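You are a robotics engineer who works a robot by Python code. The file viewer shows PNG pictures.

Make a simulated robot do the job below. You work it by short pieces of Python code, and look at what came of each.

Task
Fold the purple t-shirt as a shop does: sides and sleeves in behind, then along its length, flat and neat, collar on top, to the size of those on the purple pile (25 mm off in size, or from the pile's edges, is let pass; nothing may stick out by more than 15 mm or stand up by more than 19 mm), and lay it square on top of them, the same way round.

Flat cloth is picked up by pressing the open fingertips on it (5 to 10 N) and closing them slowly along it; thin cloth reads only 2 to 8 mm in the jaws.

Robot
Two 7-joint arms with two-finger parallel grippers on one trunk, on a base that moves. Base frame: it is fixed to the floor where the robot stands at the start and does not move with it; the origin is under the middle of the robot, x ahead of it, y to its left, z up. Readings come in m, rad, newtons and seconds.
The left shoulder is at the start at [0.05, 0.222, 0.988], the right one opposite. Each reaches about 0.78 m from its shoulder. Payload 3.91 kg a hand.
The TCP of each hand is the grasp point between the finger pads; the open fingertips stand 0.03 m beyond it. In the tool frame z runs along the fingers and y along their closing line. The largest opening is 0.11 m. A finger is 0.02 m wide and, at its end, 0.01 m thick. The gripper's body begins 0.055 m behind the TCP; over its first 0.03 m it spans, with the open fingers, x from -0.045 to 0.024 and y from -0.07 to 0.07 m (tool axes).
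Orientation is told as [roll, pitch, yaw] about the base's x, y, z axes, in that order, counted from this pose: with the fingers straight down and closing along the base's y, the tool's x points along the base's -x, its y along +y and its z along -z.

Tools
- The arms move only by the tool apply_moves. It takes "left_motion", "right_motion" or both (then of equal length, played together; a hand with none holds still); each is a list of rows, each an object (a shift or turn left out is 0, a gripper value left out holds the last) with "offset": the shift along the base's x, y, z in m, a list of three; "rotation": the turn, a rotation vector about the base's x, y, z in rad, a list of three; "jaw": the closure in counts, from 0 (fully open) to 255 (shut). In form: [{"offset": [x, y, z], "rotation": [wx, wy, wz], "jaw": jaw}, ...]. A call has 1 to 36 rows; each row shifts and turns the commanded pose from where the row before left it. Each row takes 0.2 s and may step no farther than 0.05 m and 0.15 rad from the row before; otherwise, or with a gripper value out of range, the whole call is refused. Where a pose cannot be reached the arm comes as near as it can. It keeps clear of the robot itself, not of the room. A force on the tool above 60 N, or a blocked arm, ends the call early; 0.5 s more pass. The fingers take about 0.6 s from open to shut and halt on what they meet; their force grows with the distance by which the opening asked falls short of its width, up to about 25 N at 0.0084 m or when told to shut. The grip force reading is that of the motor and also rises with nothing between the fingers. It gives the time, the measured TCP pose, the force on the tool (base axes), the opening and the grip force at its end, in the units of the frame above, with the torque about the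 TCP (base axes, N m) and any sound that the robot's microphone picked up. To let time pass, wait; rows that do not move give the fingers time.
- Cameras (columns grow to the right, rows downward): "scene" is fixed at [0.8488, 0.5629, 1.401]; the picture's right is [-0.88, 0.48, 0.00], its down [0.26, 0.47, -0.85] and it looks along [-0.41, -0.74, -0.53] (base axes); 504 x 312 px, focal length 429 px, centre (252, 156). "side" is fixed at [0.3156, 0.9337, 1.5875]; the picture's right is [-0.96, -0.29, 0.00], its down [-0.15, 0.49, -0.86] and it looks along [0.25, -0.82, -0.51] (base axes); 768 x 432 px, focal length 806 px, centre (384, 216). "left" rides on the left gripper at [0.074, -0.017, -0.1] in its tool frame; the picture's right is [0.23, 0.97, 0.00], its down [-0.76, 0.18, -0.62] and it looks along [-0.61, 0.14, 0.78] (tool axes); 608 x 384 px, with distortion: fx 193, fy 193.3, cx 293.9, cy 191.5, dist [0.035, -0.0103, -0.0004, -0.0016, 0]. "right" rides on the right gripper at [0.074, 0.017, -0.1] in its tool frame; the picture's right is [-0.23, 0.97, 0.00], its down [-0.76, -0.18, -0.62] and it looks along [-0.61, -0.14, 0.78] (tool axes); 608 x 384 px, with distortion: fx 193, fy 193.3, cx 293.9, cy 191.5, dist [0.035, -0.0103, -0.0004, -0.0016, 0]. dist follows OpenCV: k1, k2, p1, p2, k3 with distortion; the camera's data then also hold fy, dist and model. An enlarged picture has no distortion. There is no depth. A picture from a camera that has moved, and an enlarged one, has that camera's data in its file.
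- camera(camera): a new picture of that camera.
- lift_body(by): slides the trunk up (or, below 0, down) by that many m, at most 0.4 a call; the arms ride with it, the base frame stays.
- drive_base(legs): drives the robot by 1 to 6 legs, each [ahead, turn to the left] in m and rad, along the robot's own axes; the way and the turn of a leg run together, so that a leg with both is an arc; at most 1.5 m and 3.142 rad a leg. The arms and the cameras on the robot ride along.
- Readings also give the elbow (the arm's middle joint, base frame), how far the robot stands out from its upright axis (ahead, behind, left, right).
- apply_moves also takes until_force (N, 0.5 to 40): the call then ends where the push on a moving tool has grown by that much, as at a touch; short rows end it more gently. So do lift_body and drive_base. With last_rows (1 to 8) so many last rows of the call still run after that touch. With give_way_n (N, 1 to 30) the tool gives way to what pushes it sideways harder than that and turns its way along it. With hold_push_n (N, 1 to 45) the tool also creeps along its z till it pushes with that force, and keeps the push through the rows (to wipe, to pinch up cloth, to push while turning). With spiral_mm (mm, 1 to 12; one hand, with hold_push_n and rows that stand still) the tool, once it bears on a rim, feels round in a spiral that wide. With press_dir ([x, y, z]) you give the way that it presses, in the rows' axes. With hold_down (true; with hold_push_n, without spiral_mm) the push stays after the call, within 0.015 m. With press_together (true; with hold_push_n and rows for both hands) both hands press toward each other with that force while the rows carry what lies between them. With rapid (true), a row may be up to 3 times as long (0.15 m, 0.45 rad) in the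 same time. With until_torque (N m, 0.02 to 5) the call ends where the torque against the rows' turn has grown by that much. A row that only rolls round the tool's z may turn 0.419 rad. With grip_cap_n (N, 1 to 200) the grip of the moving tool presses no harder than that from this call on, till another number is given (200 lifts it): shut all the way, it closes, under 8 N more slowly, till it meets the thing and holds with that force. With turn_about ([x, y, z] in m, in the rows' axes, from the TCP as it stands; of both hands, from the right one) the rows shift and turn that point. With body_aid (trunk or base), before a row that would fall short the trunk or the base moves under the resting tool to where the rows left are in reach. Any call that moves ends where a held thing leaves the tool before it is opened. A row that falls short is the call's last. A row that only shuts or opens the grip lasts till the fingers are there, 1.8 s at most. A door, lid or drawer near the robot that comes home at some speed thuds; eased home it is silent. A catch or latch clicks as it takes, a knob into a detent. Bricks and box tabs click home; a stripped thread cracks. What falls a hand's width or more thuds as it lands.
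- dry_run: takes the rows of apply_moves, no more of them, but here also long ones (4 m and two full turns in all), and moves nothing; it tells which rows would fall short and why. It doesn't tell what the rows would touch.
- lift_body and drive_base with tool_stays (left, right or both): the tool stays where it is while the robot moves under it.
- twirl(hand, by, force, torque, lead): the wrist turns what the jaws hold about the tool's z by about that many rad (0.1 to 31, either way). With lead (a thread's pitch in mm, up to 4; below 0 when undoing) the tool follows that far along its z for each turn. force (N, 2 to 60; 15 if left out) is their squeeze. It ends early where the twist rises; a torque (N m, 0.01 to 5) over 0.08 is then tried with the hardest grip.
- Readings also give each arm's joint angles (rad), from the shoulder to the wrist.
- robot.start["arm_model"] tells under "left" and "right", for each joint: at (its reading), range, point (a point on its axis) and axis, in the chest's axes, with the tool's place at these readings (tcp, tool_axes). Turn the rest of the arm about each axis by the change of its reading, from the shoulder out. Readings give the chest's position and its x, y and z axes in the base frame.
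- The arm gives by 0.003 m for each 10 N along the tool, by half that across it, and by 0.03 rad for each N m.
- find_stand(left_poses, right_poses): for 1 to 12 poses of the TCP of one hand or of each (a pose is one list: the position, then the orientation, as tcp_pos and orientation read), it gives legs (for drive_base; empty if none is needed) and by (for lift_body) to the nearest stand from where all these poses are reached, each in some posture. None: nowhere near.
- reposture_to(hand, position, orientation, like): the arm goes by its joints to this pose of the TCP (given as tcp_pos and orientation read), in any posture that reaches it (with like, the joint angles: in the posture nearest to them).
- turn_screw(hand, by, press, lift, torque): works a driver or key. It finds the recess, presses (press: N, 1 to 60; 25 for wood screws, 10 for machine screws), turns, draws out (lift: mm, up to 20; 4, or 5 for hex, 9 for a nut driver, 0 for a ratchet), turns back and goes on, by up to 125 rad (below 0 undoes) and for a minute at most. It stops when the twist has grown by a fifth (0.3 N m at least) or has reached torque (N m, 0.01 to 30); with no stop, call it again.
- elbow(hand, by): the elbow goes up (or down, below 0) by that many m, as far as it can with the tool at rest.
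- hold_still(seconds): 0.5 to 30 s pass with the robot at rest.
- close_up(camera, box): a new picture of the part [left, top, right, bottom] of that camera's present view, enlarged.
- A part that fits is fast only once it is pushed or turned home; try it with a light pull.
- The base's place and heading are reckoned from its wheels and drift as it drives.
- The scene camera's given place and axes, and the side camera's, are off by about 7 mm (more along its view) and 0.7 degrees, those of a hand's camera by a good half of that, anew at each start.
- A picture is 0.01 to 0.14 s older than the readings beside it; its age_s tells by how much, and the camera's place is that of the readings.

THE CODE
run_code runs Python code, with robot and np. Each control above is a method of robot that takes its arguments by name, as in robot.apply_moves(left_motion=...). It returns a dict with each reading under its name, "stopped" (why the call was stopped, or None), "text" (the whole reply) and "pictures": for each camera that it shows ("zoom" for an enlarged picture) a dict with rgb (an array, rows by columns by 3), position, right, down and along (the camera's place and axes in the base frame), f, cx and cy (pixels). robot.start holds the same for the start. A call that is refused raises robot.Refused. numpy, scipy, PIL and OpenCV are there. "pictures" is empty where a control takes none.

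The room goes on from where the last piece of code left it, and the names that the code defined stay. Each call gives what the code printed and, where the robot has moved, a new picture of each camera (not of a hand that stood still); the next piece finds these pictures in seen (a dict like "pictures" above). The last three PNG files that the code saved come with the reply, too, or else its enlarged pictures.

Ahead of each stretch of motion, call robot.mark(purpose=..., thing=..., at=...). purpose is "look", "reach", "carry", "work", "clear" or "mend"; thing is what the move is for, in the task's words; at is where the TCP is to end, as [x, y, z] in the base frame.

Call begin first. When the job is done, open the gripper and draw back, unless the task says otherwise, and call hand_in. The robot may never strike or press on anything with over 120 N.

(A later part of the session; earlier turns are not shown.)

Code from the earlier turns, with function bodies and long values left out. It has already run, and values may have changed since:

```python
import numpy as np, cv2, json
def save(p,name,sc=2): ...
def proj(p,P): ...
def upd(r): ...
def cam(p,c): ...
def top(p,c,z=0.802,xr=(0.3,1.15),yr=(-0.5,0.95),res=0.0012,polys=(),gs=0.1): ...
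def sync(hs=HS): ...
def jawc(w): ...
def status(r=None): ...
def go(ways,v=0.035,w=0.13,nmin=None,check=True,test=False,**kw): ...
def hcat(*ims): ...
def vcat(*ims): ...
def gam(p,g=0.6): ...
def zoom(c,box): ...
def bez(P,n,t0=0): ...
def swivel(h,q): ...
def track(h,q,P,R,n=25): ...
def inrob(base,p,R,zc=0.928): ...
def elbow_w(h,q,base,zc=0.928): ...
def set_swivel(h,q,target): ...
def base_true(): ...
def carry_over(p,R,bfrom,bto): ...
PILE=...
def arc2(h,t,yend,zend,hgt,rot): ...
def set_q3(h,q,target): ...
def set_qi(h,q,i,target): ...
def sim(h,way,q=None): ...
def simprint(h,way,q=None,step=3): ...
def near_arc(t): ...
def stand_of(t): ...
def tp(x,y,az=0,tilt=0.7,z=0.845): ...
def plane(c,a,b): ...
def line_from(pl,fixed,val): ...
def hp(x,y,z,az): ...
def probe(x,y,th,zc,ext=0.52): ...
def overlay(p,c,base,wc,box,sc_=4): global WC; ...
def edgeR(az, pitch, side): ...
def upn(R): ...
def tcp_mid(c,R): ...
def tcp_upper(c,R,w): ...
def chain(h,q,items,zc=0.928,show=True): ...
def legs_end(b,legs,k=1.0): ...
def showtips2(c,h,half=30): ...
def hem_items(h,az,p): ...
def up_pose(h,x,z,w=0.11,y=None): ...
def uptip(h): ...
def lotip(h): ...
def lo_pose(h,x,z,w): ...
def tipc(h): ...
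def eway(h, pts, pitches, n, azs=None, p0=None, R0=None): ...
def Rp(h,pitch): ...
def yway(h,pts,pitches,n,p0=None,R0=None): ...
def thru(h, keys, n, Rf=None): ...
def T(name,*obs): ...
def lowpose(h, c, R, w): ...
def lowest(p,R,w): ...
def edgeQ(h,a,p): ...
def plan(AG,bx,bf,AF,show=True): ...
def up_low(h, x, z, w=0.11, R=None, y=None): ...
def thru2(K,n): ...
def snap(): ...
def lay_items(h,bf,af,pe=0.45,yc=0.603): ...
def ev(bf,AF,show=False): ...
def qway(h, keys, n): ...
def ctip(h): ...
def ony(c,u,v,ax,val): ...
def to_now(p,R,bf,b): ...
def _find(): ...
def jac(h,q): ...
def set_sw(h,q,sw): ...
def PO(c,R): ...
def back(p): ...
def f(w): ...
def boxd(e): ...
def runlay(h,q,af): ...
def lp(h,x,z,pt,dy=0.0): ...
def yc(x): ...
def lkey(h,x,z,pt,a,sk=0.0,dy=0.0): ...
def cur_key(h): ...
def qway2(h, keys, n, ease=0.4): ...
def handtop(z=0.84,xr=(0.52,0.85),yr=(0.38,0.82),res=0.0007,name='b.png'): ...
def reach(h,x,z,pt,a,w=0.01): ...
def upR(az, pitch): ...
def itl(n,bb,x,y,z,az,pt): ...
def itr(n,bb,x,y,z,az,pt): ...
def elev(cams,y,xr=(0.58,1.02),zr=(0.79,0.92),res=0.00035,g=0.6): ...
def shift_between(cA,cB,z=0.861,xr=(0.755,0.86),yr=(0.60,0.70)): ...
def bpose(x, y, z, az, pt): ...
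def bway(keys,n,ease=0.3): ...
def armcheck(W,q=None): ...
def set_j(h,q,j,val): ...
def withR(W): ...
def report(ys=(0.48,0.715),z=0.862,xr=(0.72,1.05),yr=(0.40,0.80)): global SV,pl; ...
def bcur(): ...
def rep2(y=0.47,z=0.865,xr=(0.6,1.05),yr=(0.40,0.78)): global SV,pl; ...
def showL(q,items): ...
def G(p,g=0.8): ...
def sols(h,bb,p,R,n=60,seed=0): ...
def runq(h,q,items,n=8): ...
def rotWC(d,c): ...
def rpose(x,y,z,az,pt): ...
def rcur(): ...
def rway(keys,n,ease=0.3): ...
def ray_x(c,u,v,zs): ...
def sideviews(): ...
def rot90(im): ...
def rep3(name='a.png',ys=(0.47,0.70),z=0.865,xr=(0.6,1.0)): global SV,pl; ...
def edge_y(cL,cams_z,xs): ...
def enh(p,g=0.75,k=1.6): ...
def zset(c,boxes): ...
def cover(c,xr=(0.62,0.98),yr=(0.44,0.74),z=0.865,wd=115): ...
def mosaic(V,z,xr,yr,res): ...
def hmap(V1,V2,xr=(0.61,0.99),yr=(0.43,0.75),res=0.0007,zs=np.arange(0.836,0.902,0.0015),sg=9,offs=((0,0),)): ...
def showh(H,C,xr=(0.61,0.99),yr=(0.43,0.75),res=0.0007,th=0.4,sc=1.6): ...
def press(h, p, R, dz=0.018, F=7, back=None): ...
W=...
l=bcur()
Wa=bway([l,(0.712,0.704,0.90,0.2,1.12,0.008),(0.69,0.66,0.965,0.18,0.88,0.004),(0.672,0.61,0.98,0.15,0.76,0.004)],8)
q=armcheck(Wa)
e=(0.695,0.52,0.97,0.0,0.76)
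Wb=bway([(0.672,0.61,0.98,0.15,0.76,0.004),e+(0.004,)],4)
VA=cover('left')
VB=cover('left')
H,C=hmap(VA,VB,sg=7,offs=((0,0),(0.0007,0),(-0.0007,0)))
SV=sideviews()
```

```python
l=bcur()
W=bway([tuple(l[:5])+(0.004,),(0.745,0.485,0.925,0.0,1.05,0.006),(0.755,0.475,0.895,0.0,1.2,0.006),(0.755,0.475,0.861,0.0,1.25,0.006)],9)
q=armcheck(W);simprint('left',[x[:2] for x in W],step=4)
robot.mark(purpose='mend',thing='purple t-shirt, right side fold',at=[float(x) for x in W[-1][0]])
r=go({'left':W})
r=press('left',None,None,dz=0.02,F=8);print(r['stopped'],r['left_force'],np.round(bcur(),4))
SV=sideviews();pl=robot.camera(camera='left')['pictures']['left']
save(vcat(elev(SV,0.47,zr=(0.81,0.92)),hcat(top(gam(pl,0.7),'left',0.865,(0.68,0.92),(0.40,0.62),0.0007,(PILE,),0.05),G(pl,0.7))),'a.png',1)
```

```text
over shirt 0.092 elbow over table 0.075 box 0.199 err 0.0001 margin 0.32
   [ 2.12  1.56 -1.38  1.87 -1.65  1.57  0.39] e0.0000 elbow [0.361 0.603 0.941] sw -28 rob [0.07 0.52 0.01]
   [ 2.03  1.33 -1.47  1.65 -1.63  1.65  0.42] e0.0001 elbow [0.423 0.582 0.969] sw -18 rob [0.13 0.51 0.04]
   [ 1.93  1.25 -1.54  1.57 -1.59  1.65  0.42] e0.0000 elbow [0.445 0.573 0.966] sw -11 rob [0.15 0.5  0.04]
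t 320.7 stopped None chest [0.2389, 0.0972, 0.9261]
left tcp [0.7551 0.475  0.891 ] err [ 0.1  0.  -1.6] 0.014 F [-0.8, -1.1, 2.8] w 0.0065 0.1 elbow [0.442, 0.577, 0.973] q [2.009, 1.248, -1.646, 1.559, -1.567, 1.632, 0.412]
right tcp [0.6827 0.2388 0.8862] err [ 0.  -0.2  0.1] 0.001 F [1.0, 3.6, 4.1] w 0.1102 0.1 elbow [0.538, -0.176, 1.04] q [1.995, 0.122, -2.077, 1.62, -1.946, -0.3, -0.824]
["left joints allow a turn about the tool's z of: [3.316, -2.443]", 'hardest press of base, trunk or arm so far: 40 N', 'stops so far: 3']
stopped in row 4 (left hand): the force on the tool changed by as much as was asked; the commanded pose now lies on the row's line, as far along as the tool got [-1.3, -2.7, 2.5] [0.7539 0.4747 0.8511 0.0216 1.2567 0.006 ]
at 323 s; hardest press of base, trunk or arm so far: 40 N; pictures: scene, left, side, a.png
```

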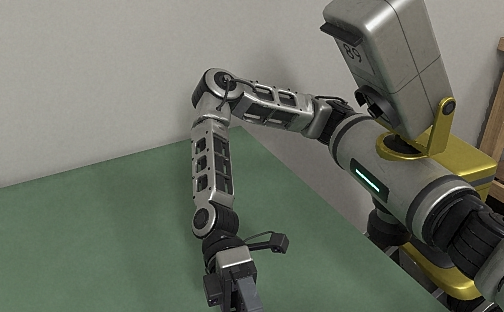

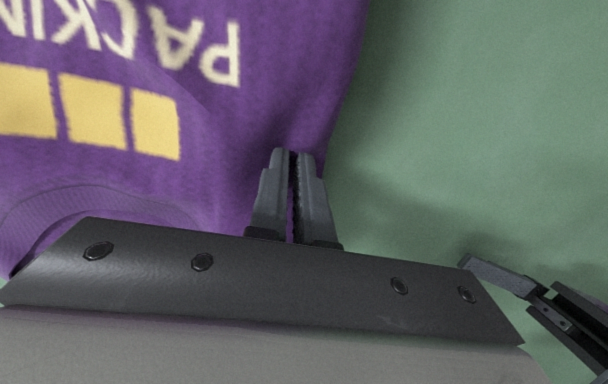

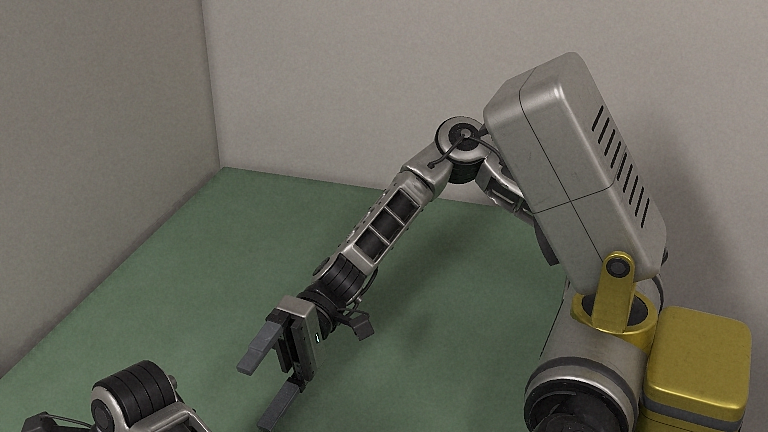

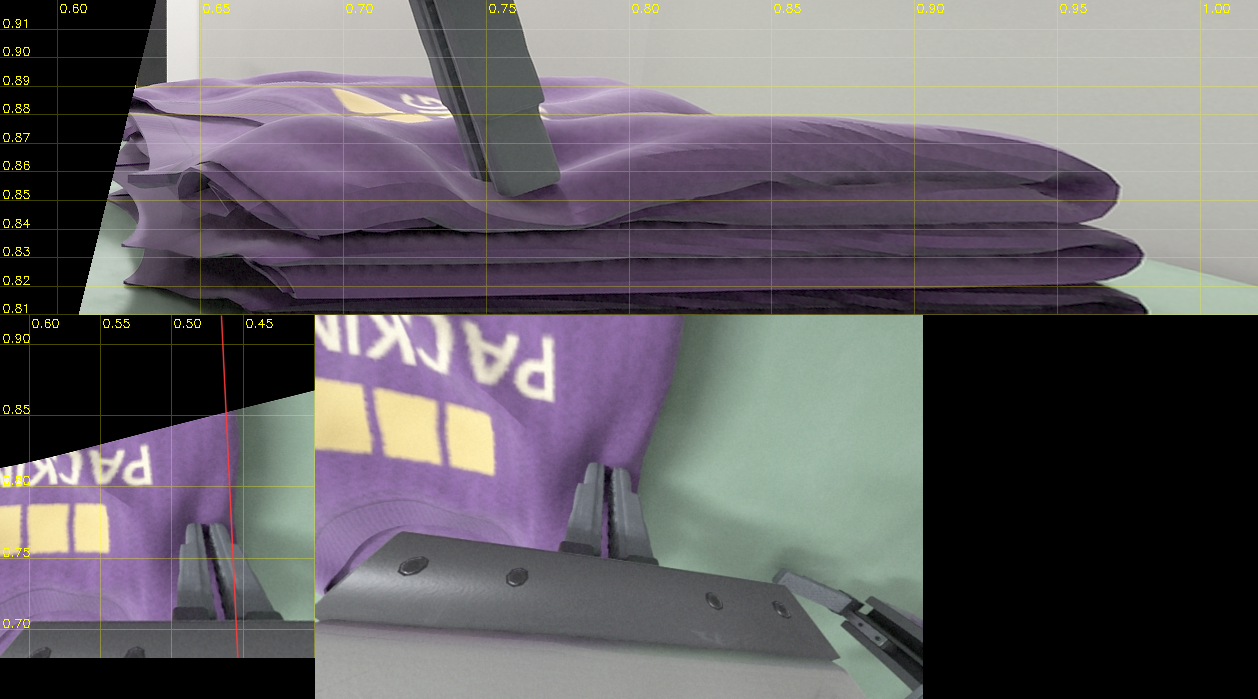

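```python
l=bcur()
W=bway([l,(0.757,0.475,0.885,0.02,1.25,0.006),(0.79,0.476,0.905,0.03,1.25,0.006),(0.822,0.477,0.897,0.05,1.25,0.006)],6)
armcheck(W)
r=go({'left':W})
SV=sideviews();pl=robot.camera(camera='left')['pictures']['left']
save(vcat(elev(SV,0.47,zr=(0.81,0.92)),hcat(top(gam(pl,0.7),'left',0.865,(0.7,1.0),(0.40,0.62),0.0007,(PILE,),0.05),G(pl,0.7))),'b.png',1)
```

```text
over shirt 0.098 elbow over table 0.108 box 0.288 err 0.0001 margin 0.31
t 324.2 stopped None chest [0.2389, 0.0973, 0.926]
left tcp [0.8229 0.4778 0.927 ] err [ 0.9  0.8 -1.6] 0.007 F [-2.2, -0.6, -1.2] w 0.0061 0.1 elbow [0.5, 0.532, 0.998] q [1.984, 0.986, -1.599, 1.131, -1.59, 1.653, 0.293]
right tcp [0.6827 0.2389 0.8861] err [ 0.  -0.1  0. ] 0.002 F [-0.1, 3.4, 3.6] w 0.1102 0.0 elbow [0.538, -0.176, 1.04] q [1.995, 0.122, -2.077, 1.62, -1.946, -0.3, -0.824]
["left joints allow a turn about the tool's z of: [3.316, -2.618]", 'hardest press of base, trunk or arm so far: 40 N', 'stops so far: 3']
at 324 s; hardest press of base, trunk or arm so far: 40 N; pictures: scene, left, side, b.png
```

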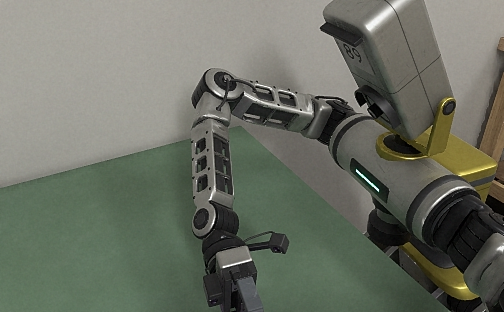

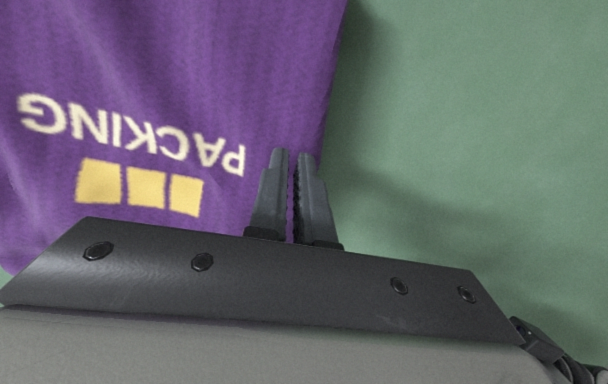

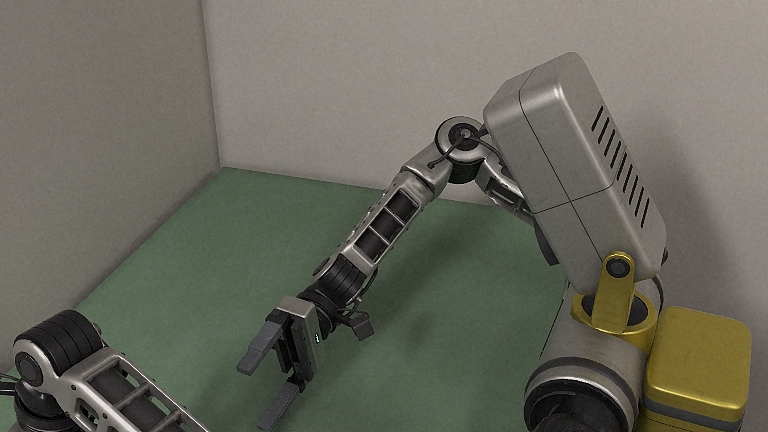

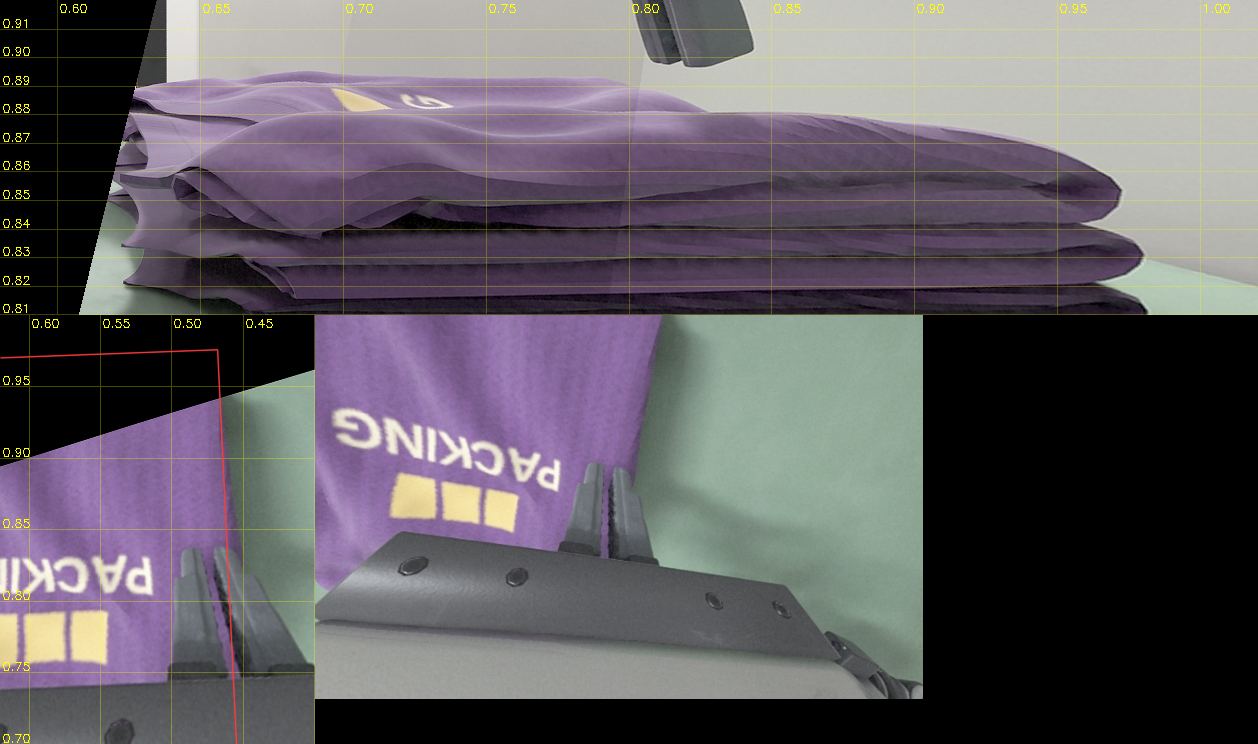

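```python
def pats(pts,w=0.006,zup=0.892,end=None):
    # pts: (x,y,z,az,pt); arcs from pat to pat, a short dwell at each
    cur=tuple(bcur()[:5]);W=[]
    for i,p in enumerate(pts):
        x,y,z,az,pt=p
        if i or cur[2]<0.87:
            d=np.hypot(x-cur[0],y-cur[1])
            W+=bway([cur+(w,),(cur[0]+0.04*(x-cur[0]),cur[1]+0.04*(y-cur[1]),zup-0.012,cur[3],cur[4],w),((x+cur[0])/2,(y+cur[1])/2,zup+0.005,(az+cur[3])/2,(pt+cur[4])/2,w),(x-0.02*(x-cur[0]),y-0.02*(y-cur[1]),zup-0.008,az,pt,w),(x,y,z+0.012,az,pt,w)],5+int(d/0.04),ease=0.1)
        else:
            W+=bway([cur+(w,),(x,y,min(zup-0.01,cur[2]-0.004),az,pt,w),(x,y,z+0.012,az,pt,w)],3,ease=0.1)
        W+=[(*bpose(x,y,z+0.004,az,pt),jawc(w)),(*bpose(x,y,z,az,pt),jawc(w)),(*bpose(x,y,z,az,pt),jawc(w))];cur=p
    if end is not None:
        W+=bway([cur+(w,),(cur[0],cur[1],zup-0.008,cur[3],cur[4],w)]+[e+(w,) for e in end],3+2*len(end),ease=0.2)
    return W
W=pats([(0.825,0.477,0.8495,0.05,1.25),(0.88,0.48,0.8485,0.1,1.17)],end=[(0.85,0.495,0.91,0.08,1.15),(0.80,0.51,0.925,0.05,1.12)])
armcheck(W);simprint('left',[x[:2] for x in W],step=5)
robot.mark(purpose='mend',thing='purple t-shirt, right side fold',at=[float(x) for x in W[-1][0]])
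r=go({'left':W})
SV=sideviews();pl=robot.camera(camera='left')['pictures']['left']
save(vcat(elev(SV,0.47,zr=(0.81,0.92)),hcat(top(gam(pl,0.7),'left',0.865,(0.7,1.0),(0.40,0.62),0.0007,(PILE,),0.05),G(pl,0.7))),'c.png',1)
```

```text
over shirt 0.064 elbow over table 0.114 box 0.309 err 0.0001 margin 0.38
   [ 1.95  1.01 -1.61  1.18 -1.6   1.6   0.32] e0.0000 elbow [0.499 0.532 0.989] sw -7 rob [0.21 0.46 0.06]
   [ 1.94  1.01 -1.61  1.18 -1.6   1.6   0.32] e0.0001 elbow [0.499 0.532 0.988] sw -7 rob [0.21 0.46 0.06]
   [ 1.88  0.89 -1.61  0.96 -1.63  1.46  0.28] e0.0000 elbow [0.528 0.504 0.988] sw -5 rob [0.24 0.44 0.06]
   [ 1.92  0.85 -1.61  0.9  -1.63  1.51  0.25] e0.0000 elbow [0.531 0.497 0.998] sw -6 rob [0.25 0.43 0.07]
   [ 2.06  1.15 -1.57  1.3  -1.63  1.62  0.29] e0.0000 elbow [0.463 0.557 0.992] sw -14 rob [0.17 0.49 0.07]
t 329.1 stopped None chest [0.2391, 0.0972, 0.9261]
left tcp [0.7967 0.5105 0.9541] err [ 0.8  0.7 -2.3] 0.003 F [0.7, -0.8, -0.6] w 0.0061 0.0 elbow [0.4619, 0.563, 0.991] q [2.053, 1.15, -1.567, 1.297, -1.635, 1.621, 0.291]
right tcp [0.6828 0.2389 0.886 ] err [ 0.1 -0.1 -0.1] 0.001 F [0.8, 3.2, 4.8] w 0.1102 0.0 elbow [0.538, -0.176, 1.04] q [1.995, 0.122, -2.077, 1.62, -1.946, -0.3, -0.824]
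["left joints allow a turn about the tool's z of: [3.142, -2.618]", 'hardest press of base, trunk or arm so far: 40 N', 'stops so far: 3']
at 329 s; hardest press of base, trunk or arm so far: 40 N; pictures: scene, left, side, c.png
```

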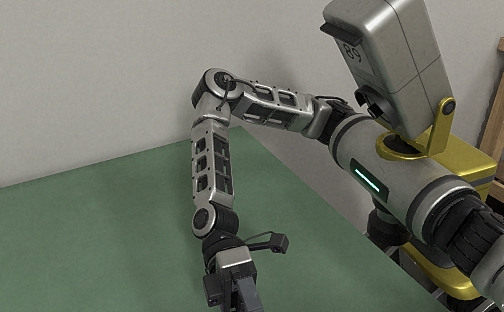

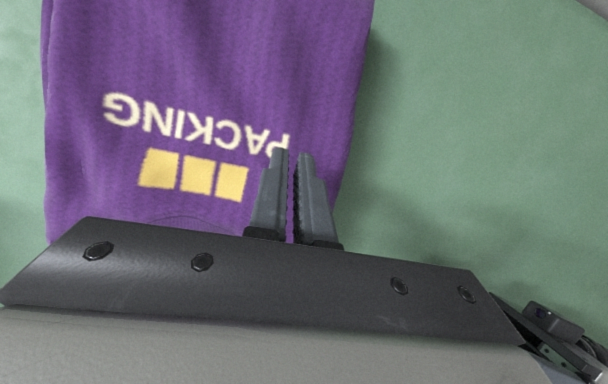

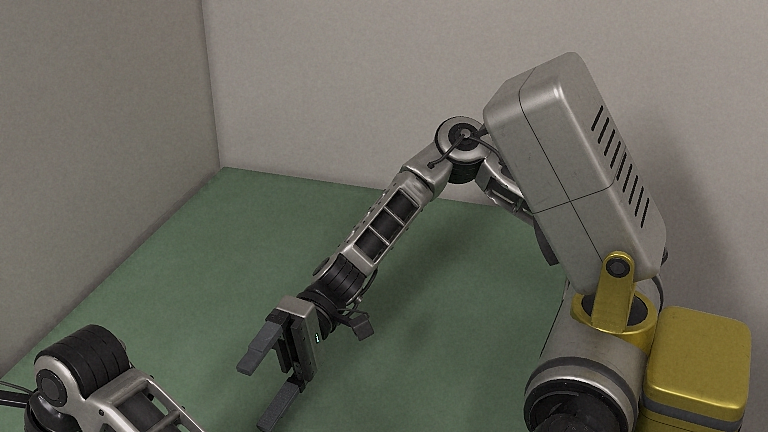

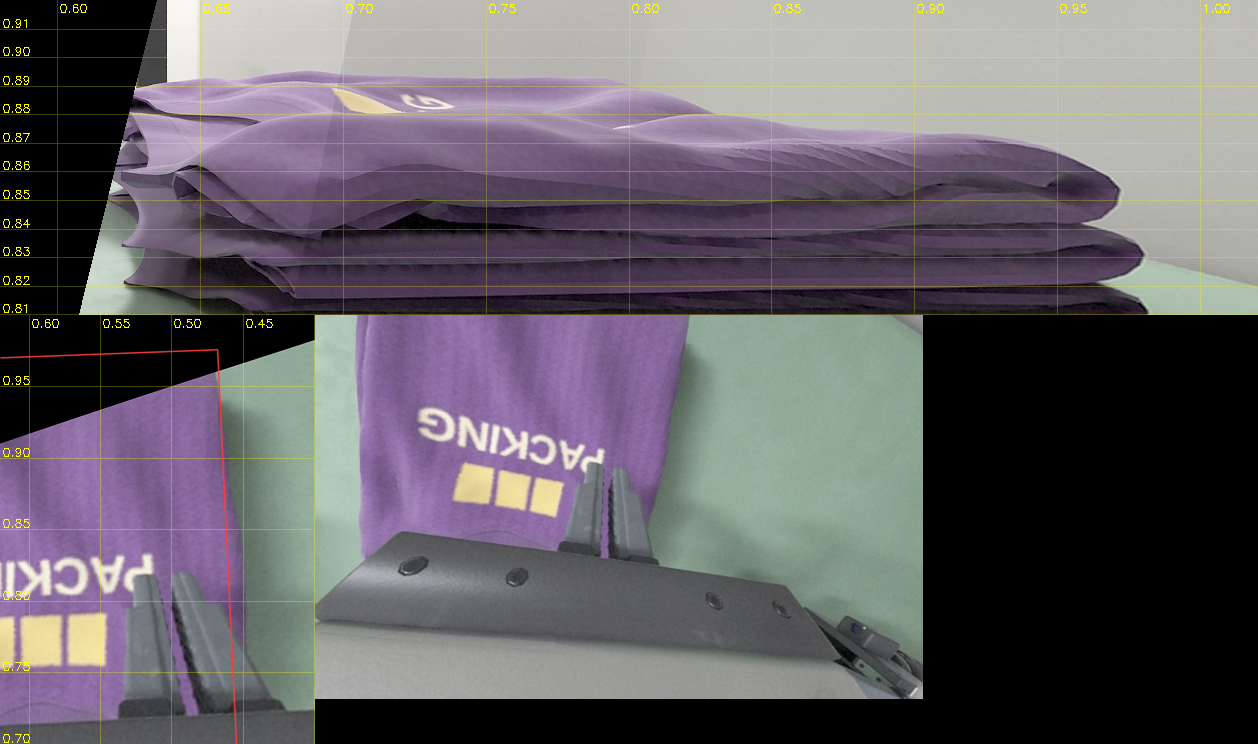

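```python
W=pats([(0.752,0.507,0.8515,0.03,1.2),(0.70,0.484,0.850,0.0,1.15)],end=[(0.695,0.495,0.93,0.0,0.95),(0.675,0.505,0.98,0.0,0.76)])
q=armcheck(W);simprint('left',[x[:2] for x in W],step=5)
Wb=bway([(0.675,0.505,0.98,0.0,0.76,0.004),(0.67,0.595,0.99,0.12,0.74,0.004)],4);armcheck(Wb,q)
robot.mark(purpose='mend',thing='purple t-shirt, right side fold',at=[float(x) for x in W[-1][0]])
r=go({'left':W})
VA=cover('left');PA_=robot.camera(camera='left')['pictures']['left']
SV=sideviews()
save(vcat(elev(SV,0.47,zr=(0.81,0.92)),hcat(top(gam(PA_,0.7),'left',0.86,(0.6,1.0),(0.40,0.78),0.0007,(PILE,),0.05),G(PA_,0.7))),'d.png',1)
```

```text
over shirt 0.082 elbow over table 0.067 box 0.184 err 0.0001 margin 0.31
   [ 2.04  1.29 -1.58  1.51 -1.6   1.67  0.35] e0.0001 elbow [0.433 0.577 0.972] sw -14 rob [0.14 0.5  0.05]
   [ 2.01  1.32 -1.59  1.55 -1.6   1.63  0.37] e0.0000 elbow [0.427 0.581 0.965] sw -12 rob [0.14 0.51 0.04]
   [ 2.04  1.49 -1.58  1.86 -1.6   1.62  0.48] e0.0000 elbow [0.383 0.598 0.946] sw -14 rob [0.09 0.52 0.02]
   [ 2.08  1.45 -1.54  1.82 -1.58  1.69  0.47] e0.0001 elbow [0.392 0.595 0.954] sw -17 rob [0.1  0.52 0.03]
   [ 2.23  1.62 -1.39  1.97 -1.63  1.63  0.42] e0.0000 elbow [0.347 0.605 0.933] sw -33 rob [0.05 0.52 0.01]
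over shirt 1.000 elbow over table 0.057 box 0.171 err 0.0001 margin 0.36
t 334.0 stopped None chest [0.2391, 0.0973, 0.9257]
left tcp [0.6607 0.5066 1.006 ] err [ 0.5  1.6 -1.9] 0.003 F [-1.1, -1.8, -1.1] w 0.0061 0.1 elbow [0.343, 0.61, 0.932] q [2.18, 1.621, -1.346, 1.963, -1.625, 1.618, 0.419]
right tcp [0.6828 0.2389 0.886 ] err [ 0.1 -0.1 -0.1] 0.002 F [0.4, 3.0, 4.5] w 0.1102 0.2 elbow [0.538, -0.176, 1.04] q [1.995, 0.122, -2.079, 1.62, -1.946, -0.3, -0.822]
["left joints allow a turn about the tool's z of: [3.316, -2.443]", 'hardest press of base, trunk or arm so far: 40 N', 'stops so far: 3']
at 334 s; hardest press of base, trunk or arm so far: 40 N; pictures: scene, left, side, d.png
```

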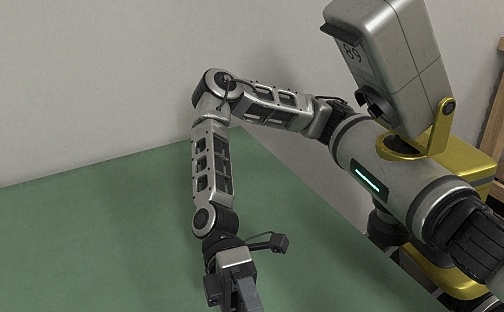

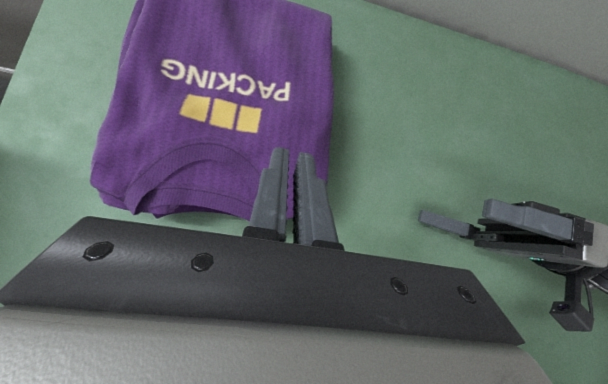

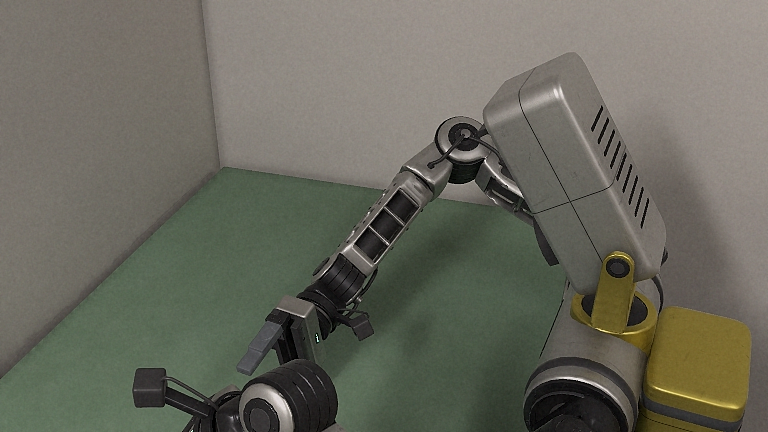

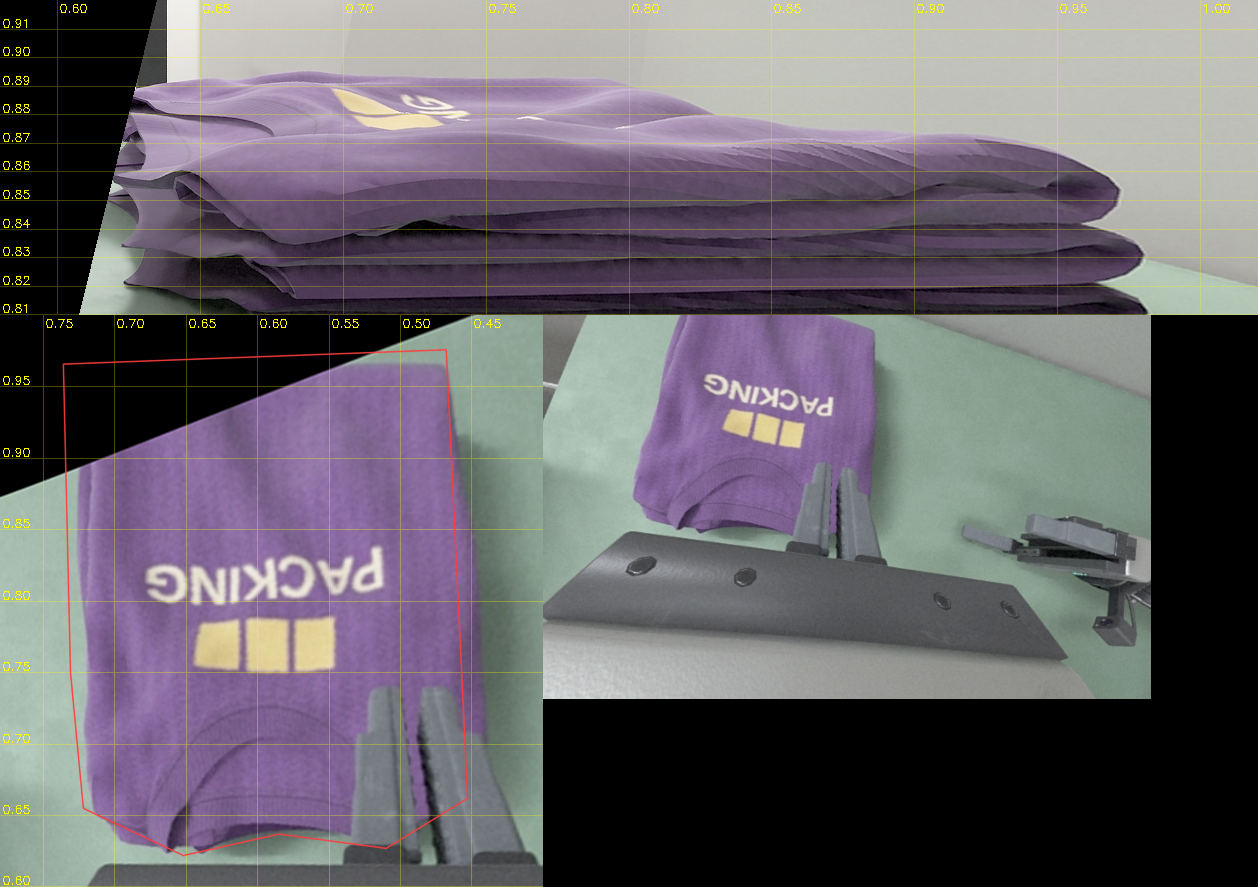

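```python
Wb=bway([tuple(bcur()[:5])+(0.004,),(0.675,0.62,1.0,0.12,0.72,0.004)],4);armcheck(Wb)
robot.mark(purpose='mend',thing='purple t-shirt, left side fold',at=[float(x) for x in Wb[-1][0]])
r=go({'left':Wb});VB=cover('left');PB_=robot.camera(camera='left')['pictures']['left']
H,C=hmap(VA,VB,sg=7,offs=((0,0),(0.0008,0),(-0.0008,0)))
def mos_rgb(V,z,xr=(0.6,1.0),yr=(0.42,0.76),res=0.0005):
    xs=np.arange(xr[1],xr[0],-res);ys=np.arange(yr[1],yr[0],-res);X,Y=np.meshgrid(xs,ys,indexing='ij');P=np.stack([X,Y,np.full_like(X,z)],-1);im=np.zeros(X.shape+(3,),np.uint8);best=np.zeros(X.shape)
    for n,c in enumerate(V):
        uv=proj(c,P).astype(np.float32);Hh,W_=c['rgb'].shape[:2];d=np.minimum(np.minimum(uv[...,0],W_-1-uv[...,0]),np.minimum(uv[...,1],Hh-1-uv[...,1]))
        if c['f']<300: d=np.where(d>0,0.01,0)
        s=d>best;im[s]=cv2.remap(np.ascontiguousarray(c['rgb']),uv[...,0],uv[...,1],cv2.INTER_LINEAR)[s];best[s]=d[s]
    im=((im/255.)**0.65*255).astype(np.uint8)
    for x in np.arange(0.6,1.0,0.05): i=int((xr[1]-x)/res);cv2.line(im,(0,i),(12,i),(255,255,0));cv2.putText(im,'%.2f'%x,(14,i+4),0,0.4,(255,255,0),1)
    for y in np.arange(0.45,0.76,0.05): j=int((yr[1]-y)/res);cv2.line(im,(j,0),(j,12),(255,255,0));cv2.putText(im,'%.2f'%y,(j-14,24),0,0.4,(255,255,0),1)
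    cv2.polylines(im,[np.array([[(yr[1]-y)/res,(xr[1]-x)/res] for x,y in PILE]).astype(np.int32)],True,(255,60,60),1,cv2.LINE_AA);return im
save(hcat(showh(H,C,sc=1.48),mos_rgb([cam(PB_,'left')]+VB,0.857)),'a.png',1);print(np.percentile(H[C>0.45],[5,25,50,75,95,99]))
```

```text
over shirt 1.000 elbow over table 0.060 box 0.174 err 0.0001 margin 0.37
t 335.3 stopped None chest [0.239, 0.0973, 0.9257]
left tcp [0.6602 0.6196 1.0256] err [ 1.   1.5 -1.7] 0.007 F [-2.9, -0.8, -2.2] w 0.004 0.1 elbow [0.334, 0.611, 0.928] q [2.152, 1.651, -1.264, 1.658, -1.714, 1.627, 0.157]
right tcp [0.6828 0.2388 0.886 ] err [ 0.1 -0.2 -0.1] 0.002 F [0.2, 3.4, 4.5] w 0.1102 0.1 elbow [0.538, -0.176, 1.039] q [1.995, 0.122, -2.077, 1.62, -1.946, -0.3, -0.824]
["left joints allow a turn about the tool's z of: [3.142, -2.793]", 'hardest press of base, trunk or arm so far: 40 N', 'stops so far: 3']
[0.851  0.8555 0.86   0.8645 0.869  0.8705]
at 335 s; hardest press of base, trunk or arm so far: 40 N; pictures: scene, left, side, a.png
```

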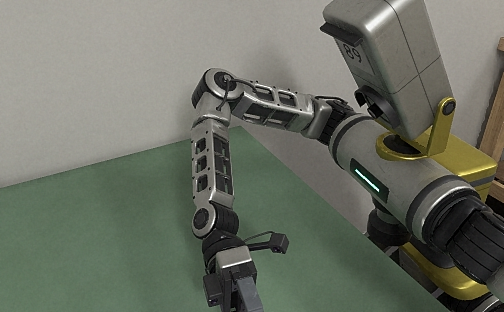

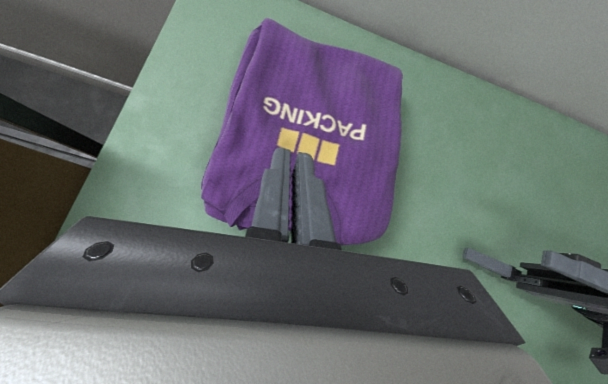

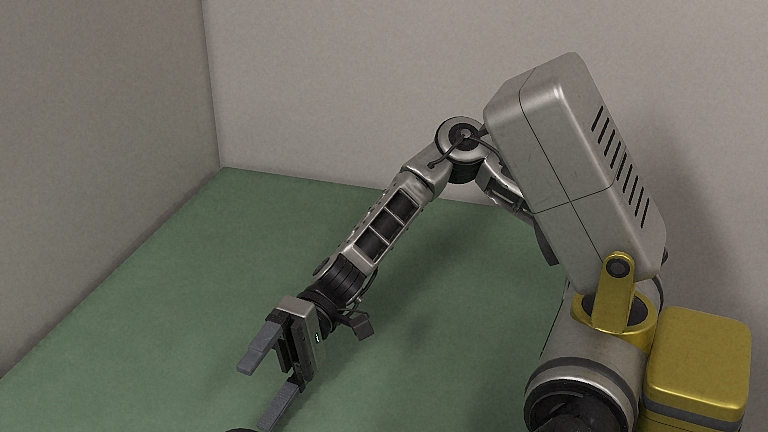

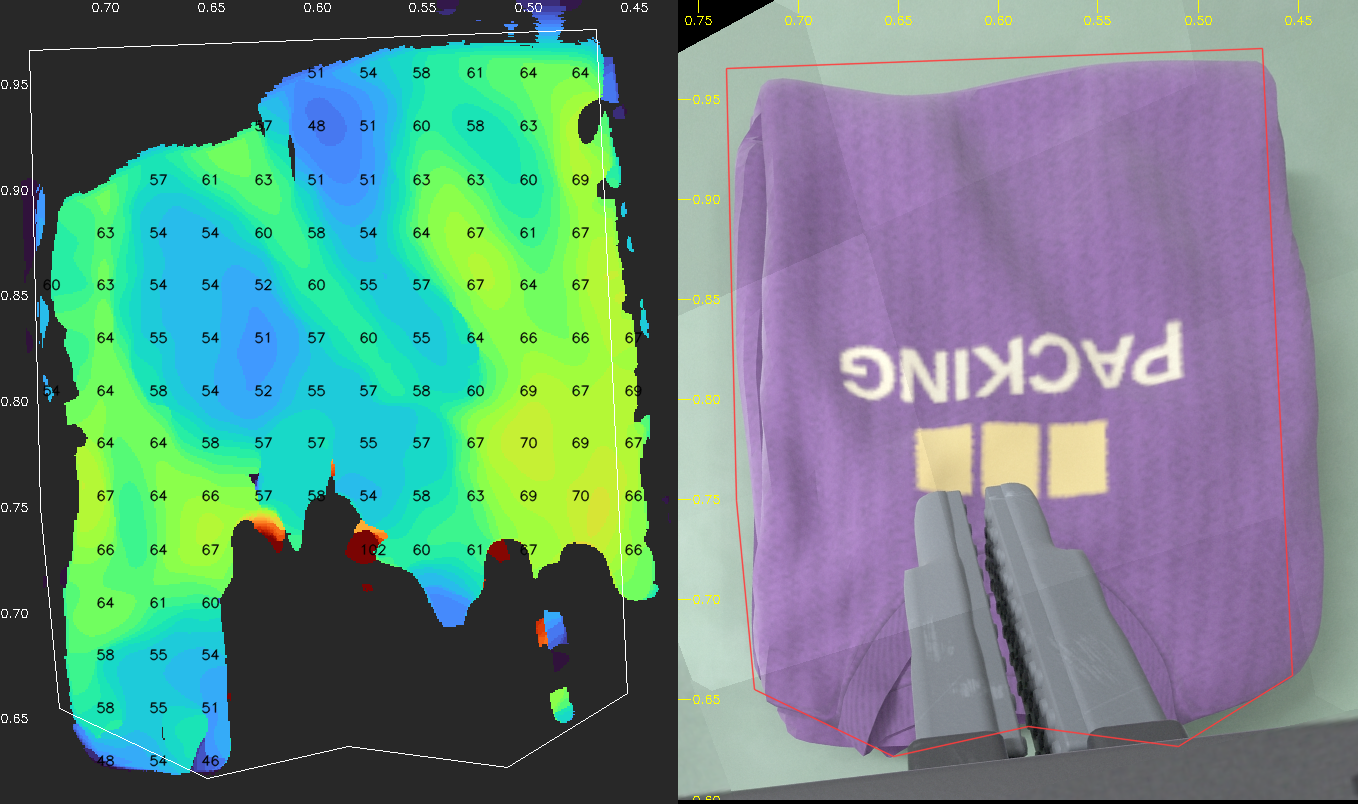

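```python
l=bcur()
W=bway([tuple(l[:5])+(0.004,),(0.76,0.665,0.945,0.25,0.9,0.006),(0.795,0.681,0.89,0.3,1.0,0.006),(0.797,0.682,0.853,0.3,1.02,0.006)],10)
W+=bway([(0.797,0.682,0.853,0.3,1.02,0.006),(0.797,0.685,0.851,0.3,1.02,0.006),(0.797,0.701,0.851,0.3,1.02,0.006)],5)
armcheck(W)
robot.mark(purpose='mend',thing='purple t-shirt, top layer',at=[float(x) for x in W[-1][0]])
r=go({'left':W})
SV=sideviews();pl=robot.camera(camera='left')['pictures']['left']
save(vcat(elev(SV,0.47,zr=(0.81,0.92)),hcat(top(gam(pl,0.7),'left',0.86,(0.7,1.0),(0.40,0.78),0.0007,(PILE,),0.05),G(pl,0.7))),'b.png',1)
```

```text
over shirt 0.070 elbow over table 0.068 box 0.184 err 0.0001 margin 0.39
t 338.5 stopped None chest [0.2389, 0.0971, 0.9258]
left tcp [0.7908 0.6992 0.8802] err [ 0.7  0.3 -1.6] 0.006 F [-1.8, -3.4, -0.3] w 0.0058 0.1 elbow [0.436, 0.583, 0.951] q [1.787, 1.295, -1.405, 0.934, -1.759, 1.358, 0.023]
right tcp [0.6826 0.2388 0.8861] err [-0.1 -0.2  0. ] 0.001 F [-0.2, 3.0, 4.3] w 0.1102 0.1 elbow [0.538, -0.176, 1.039] q [1.995, 0.122, -2.077, 1.62, -1.946, -0.3, -0.824]
["left joints allow a turn about the tool's z of: [2.967, -2.967]", 'hardest press of base, trunk or arm so far: 40 N', 'stops so far: 3']
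at 339 s; hardest press of base, trunk or arm so far: 40 N; pictures: scene, left, side, b.png
```

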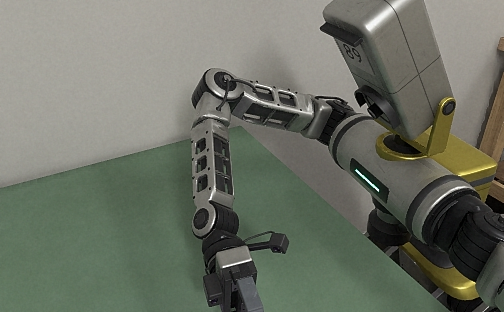

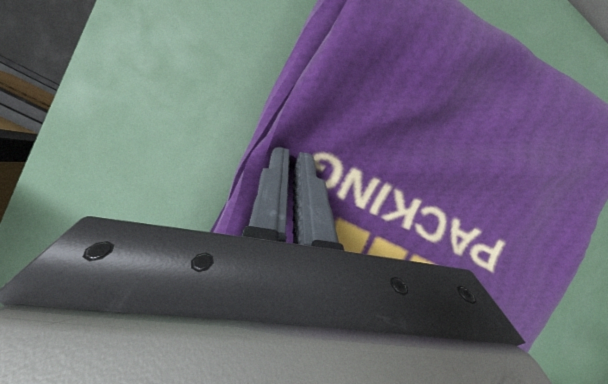

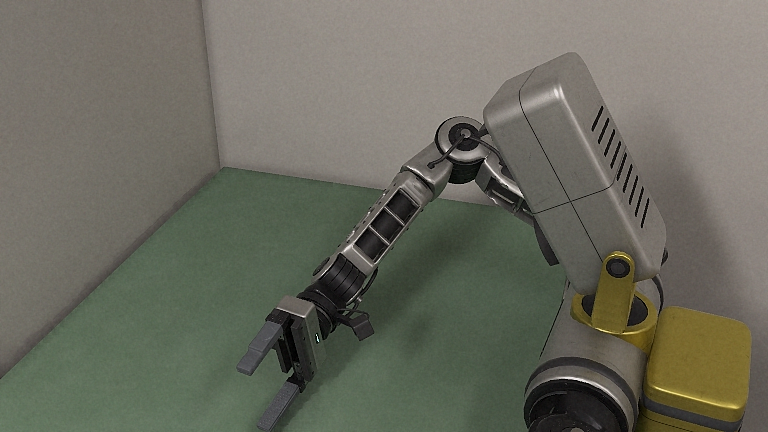

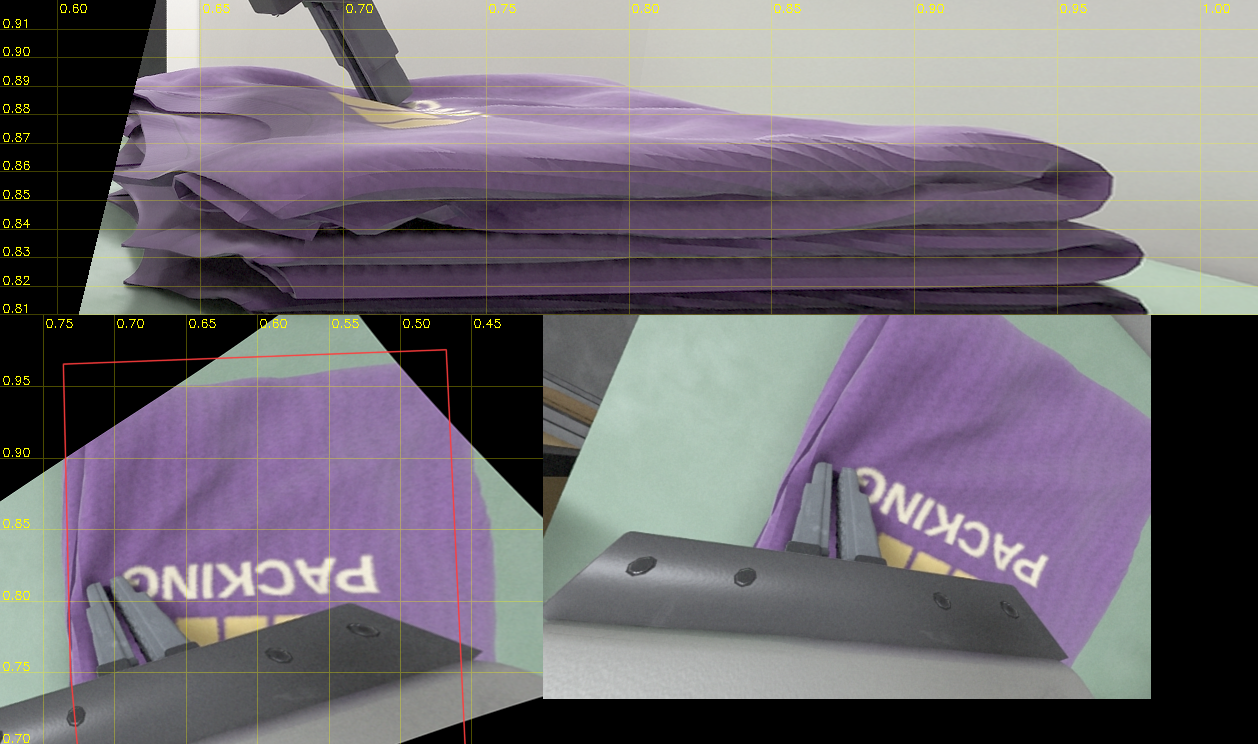

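```python
l=bcur()
Wa=bway([l,(0.795,0.70,0.89,0.3,1.0,0.006),(0.74,0.675,0.965,0.22,0.85,0.004),(0.675,0.635,1.01,0.12,0.72,0.004)],9)
q=armcheck(Wa)
robot.mark(purpose='clear',thing='purple t-shirt',at=[float(x) for x in Wa[-1][0]])
r=go({'left':Wa});VA=cover('left');PA_=robot.camera(camera='left')['pictures']['left'];SV=sideviews()
save(vcat(elev(SV,0.47,zr=(0.81,0.91)),elev(SV,0.70,zr=(0.84,0.90)),mos_rgb([cam(PA_,'left')]+VA,0.857)),'c.png',1)
```

```text
over shirt 0.084 elbow over table 0.067 box 0.180 err 0.0001 margin 0.36
t 340.9 stopped None chest [0.239, 0.0973, 0.9257]
left tcp [0.6594 0.6338 1.0351] err [ 0.3  0.8 -2.2] 0.003 F [0.5, -1.0, -3.3] w 0.004 0.2 elbow [0.338, 0.61, 0.933] q [2.066, 1.63, -1.152, 1.59, -1.724, 1.642, 0.108]
right tcp [0.6828 0.239  0.886 ] err [ 0.1  0.  -0.1] 0.001 F [0.1, 2.9, 3.9] w 0.1102 0.0 elbow [0.538, -0.176, 1.04] q [1.997, 0.122, -2.079, 1.62, -1.946, -0.3, -0.822]
["left joints allow a turn about the tool's z of: [2.967, -2.793]", 'hardest press of base, trunk or arm so far: 40 N', 'stops so far: 3']
at 341 s; hardest press of base, trunk or arm so far: 40 N; pictures: scene, left, side, c.png
```

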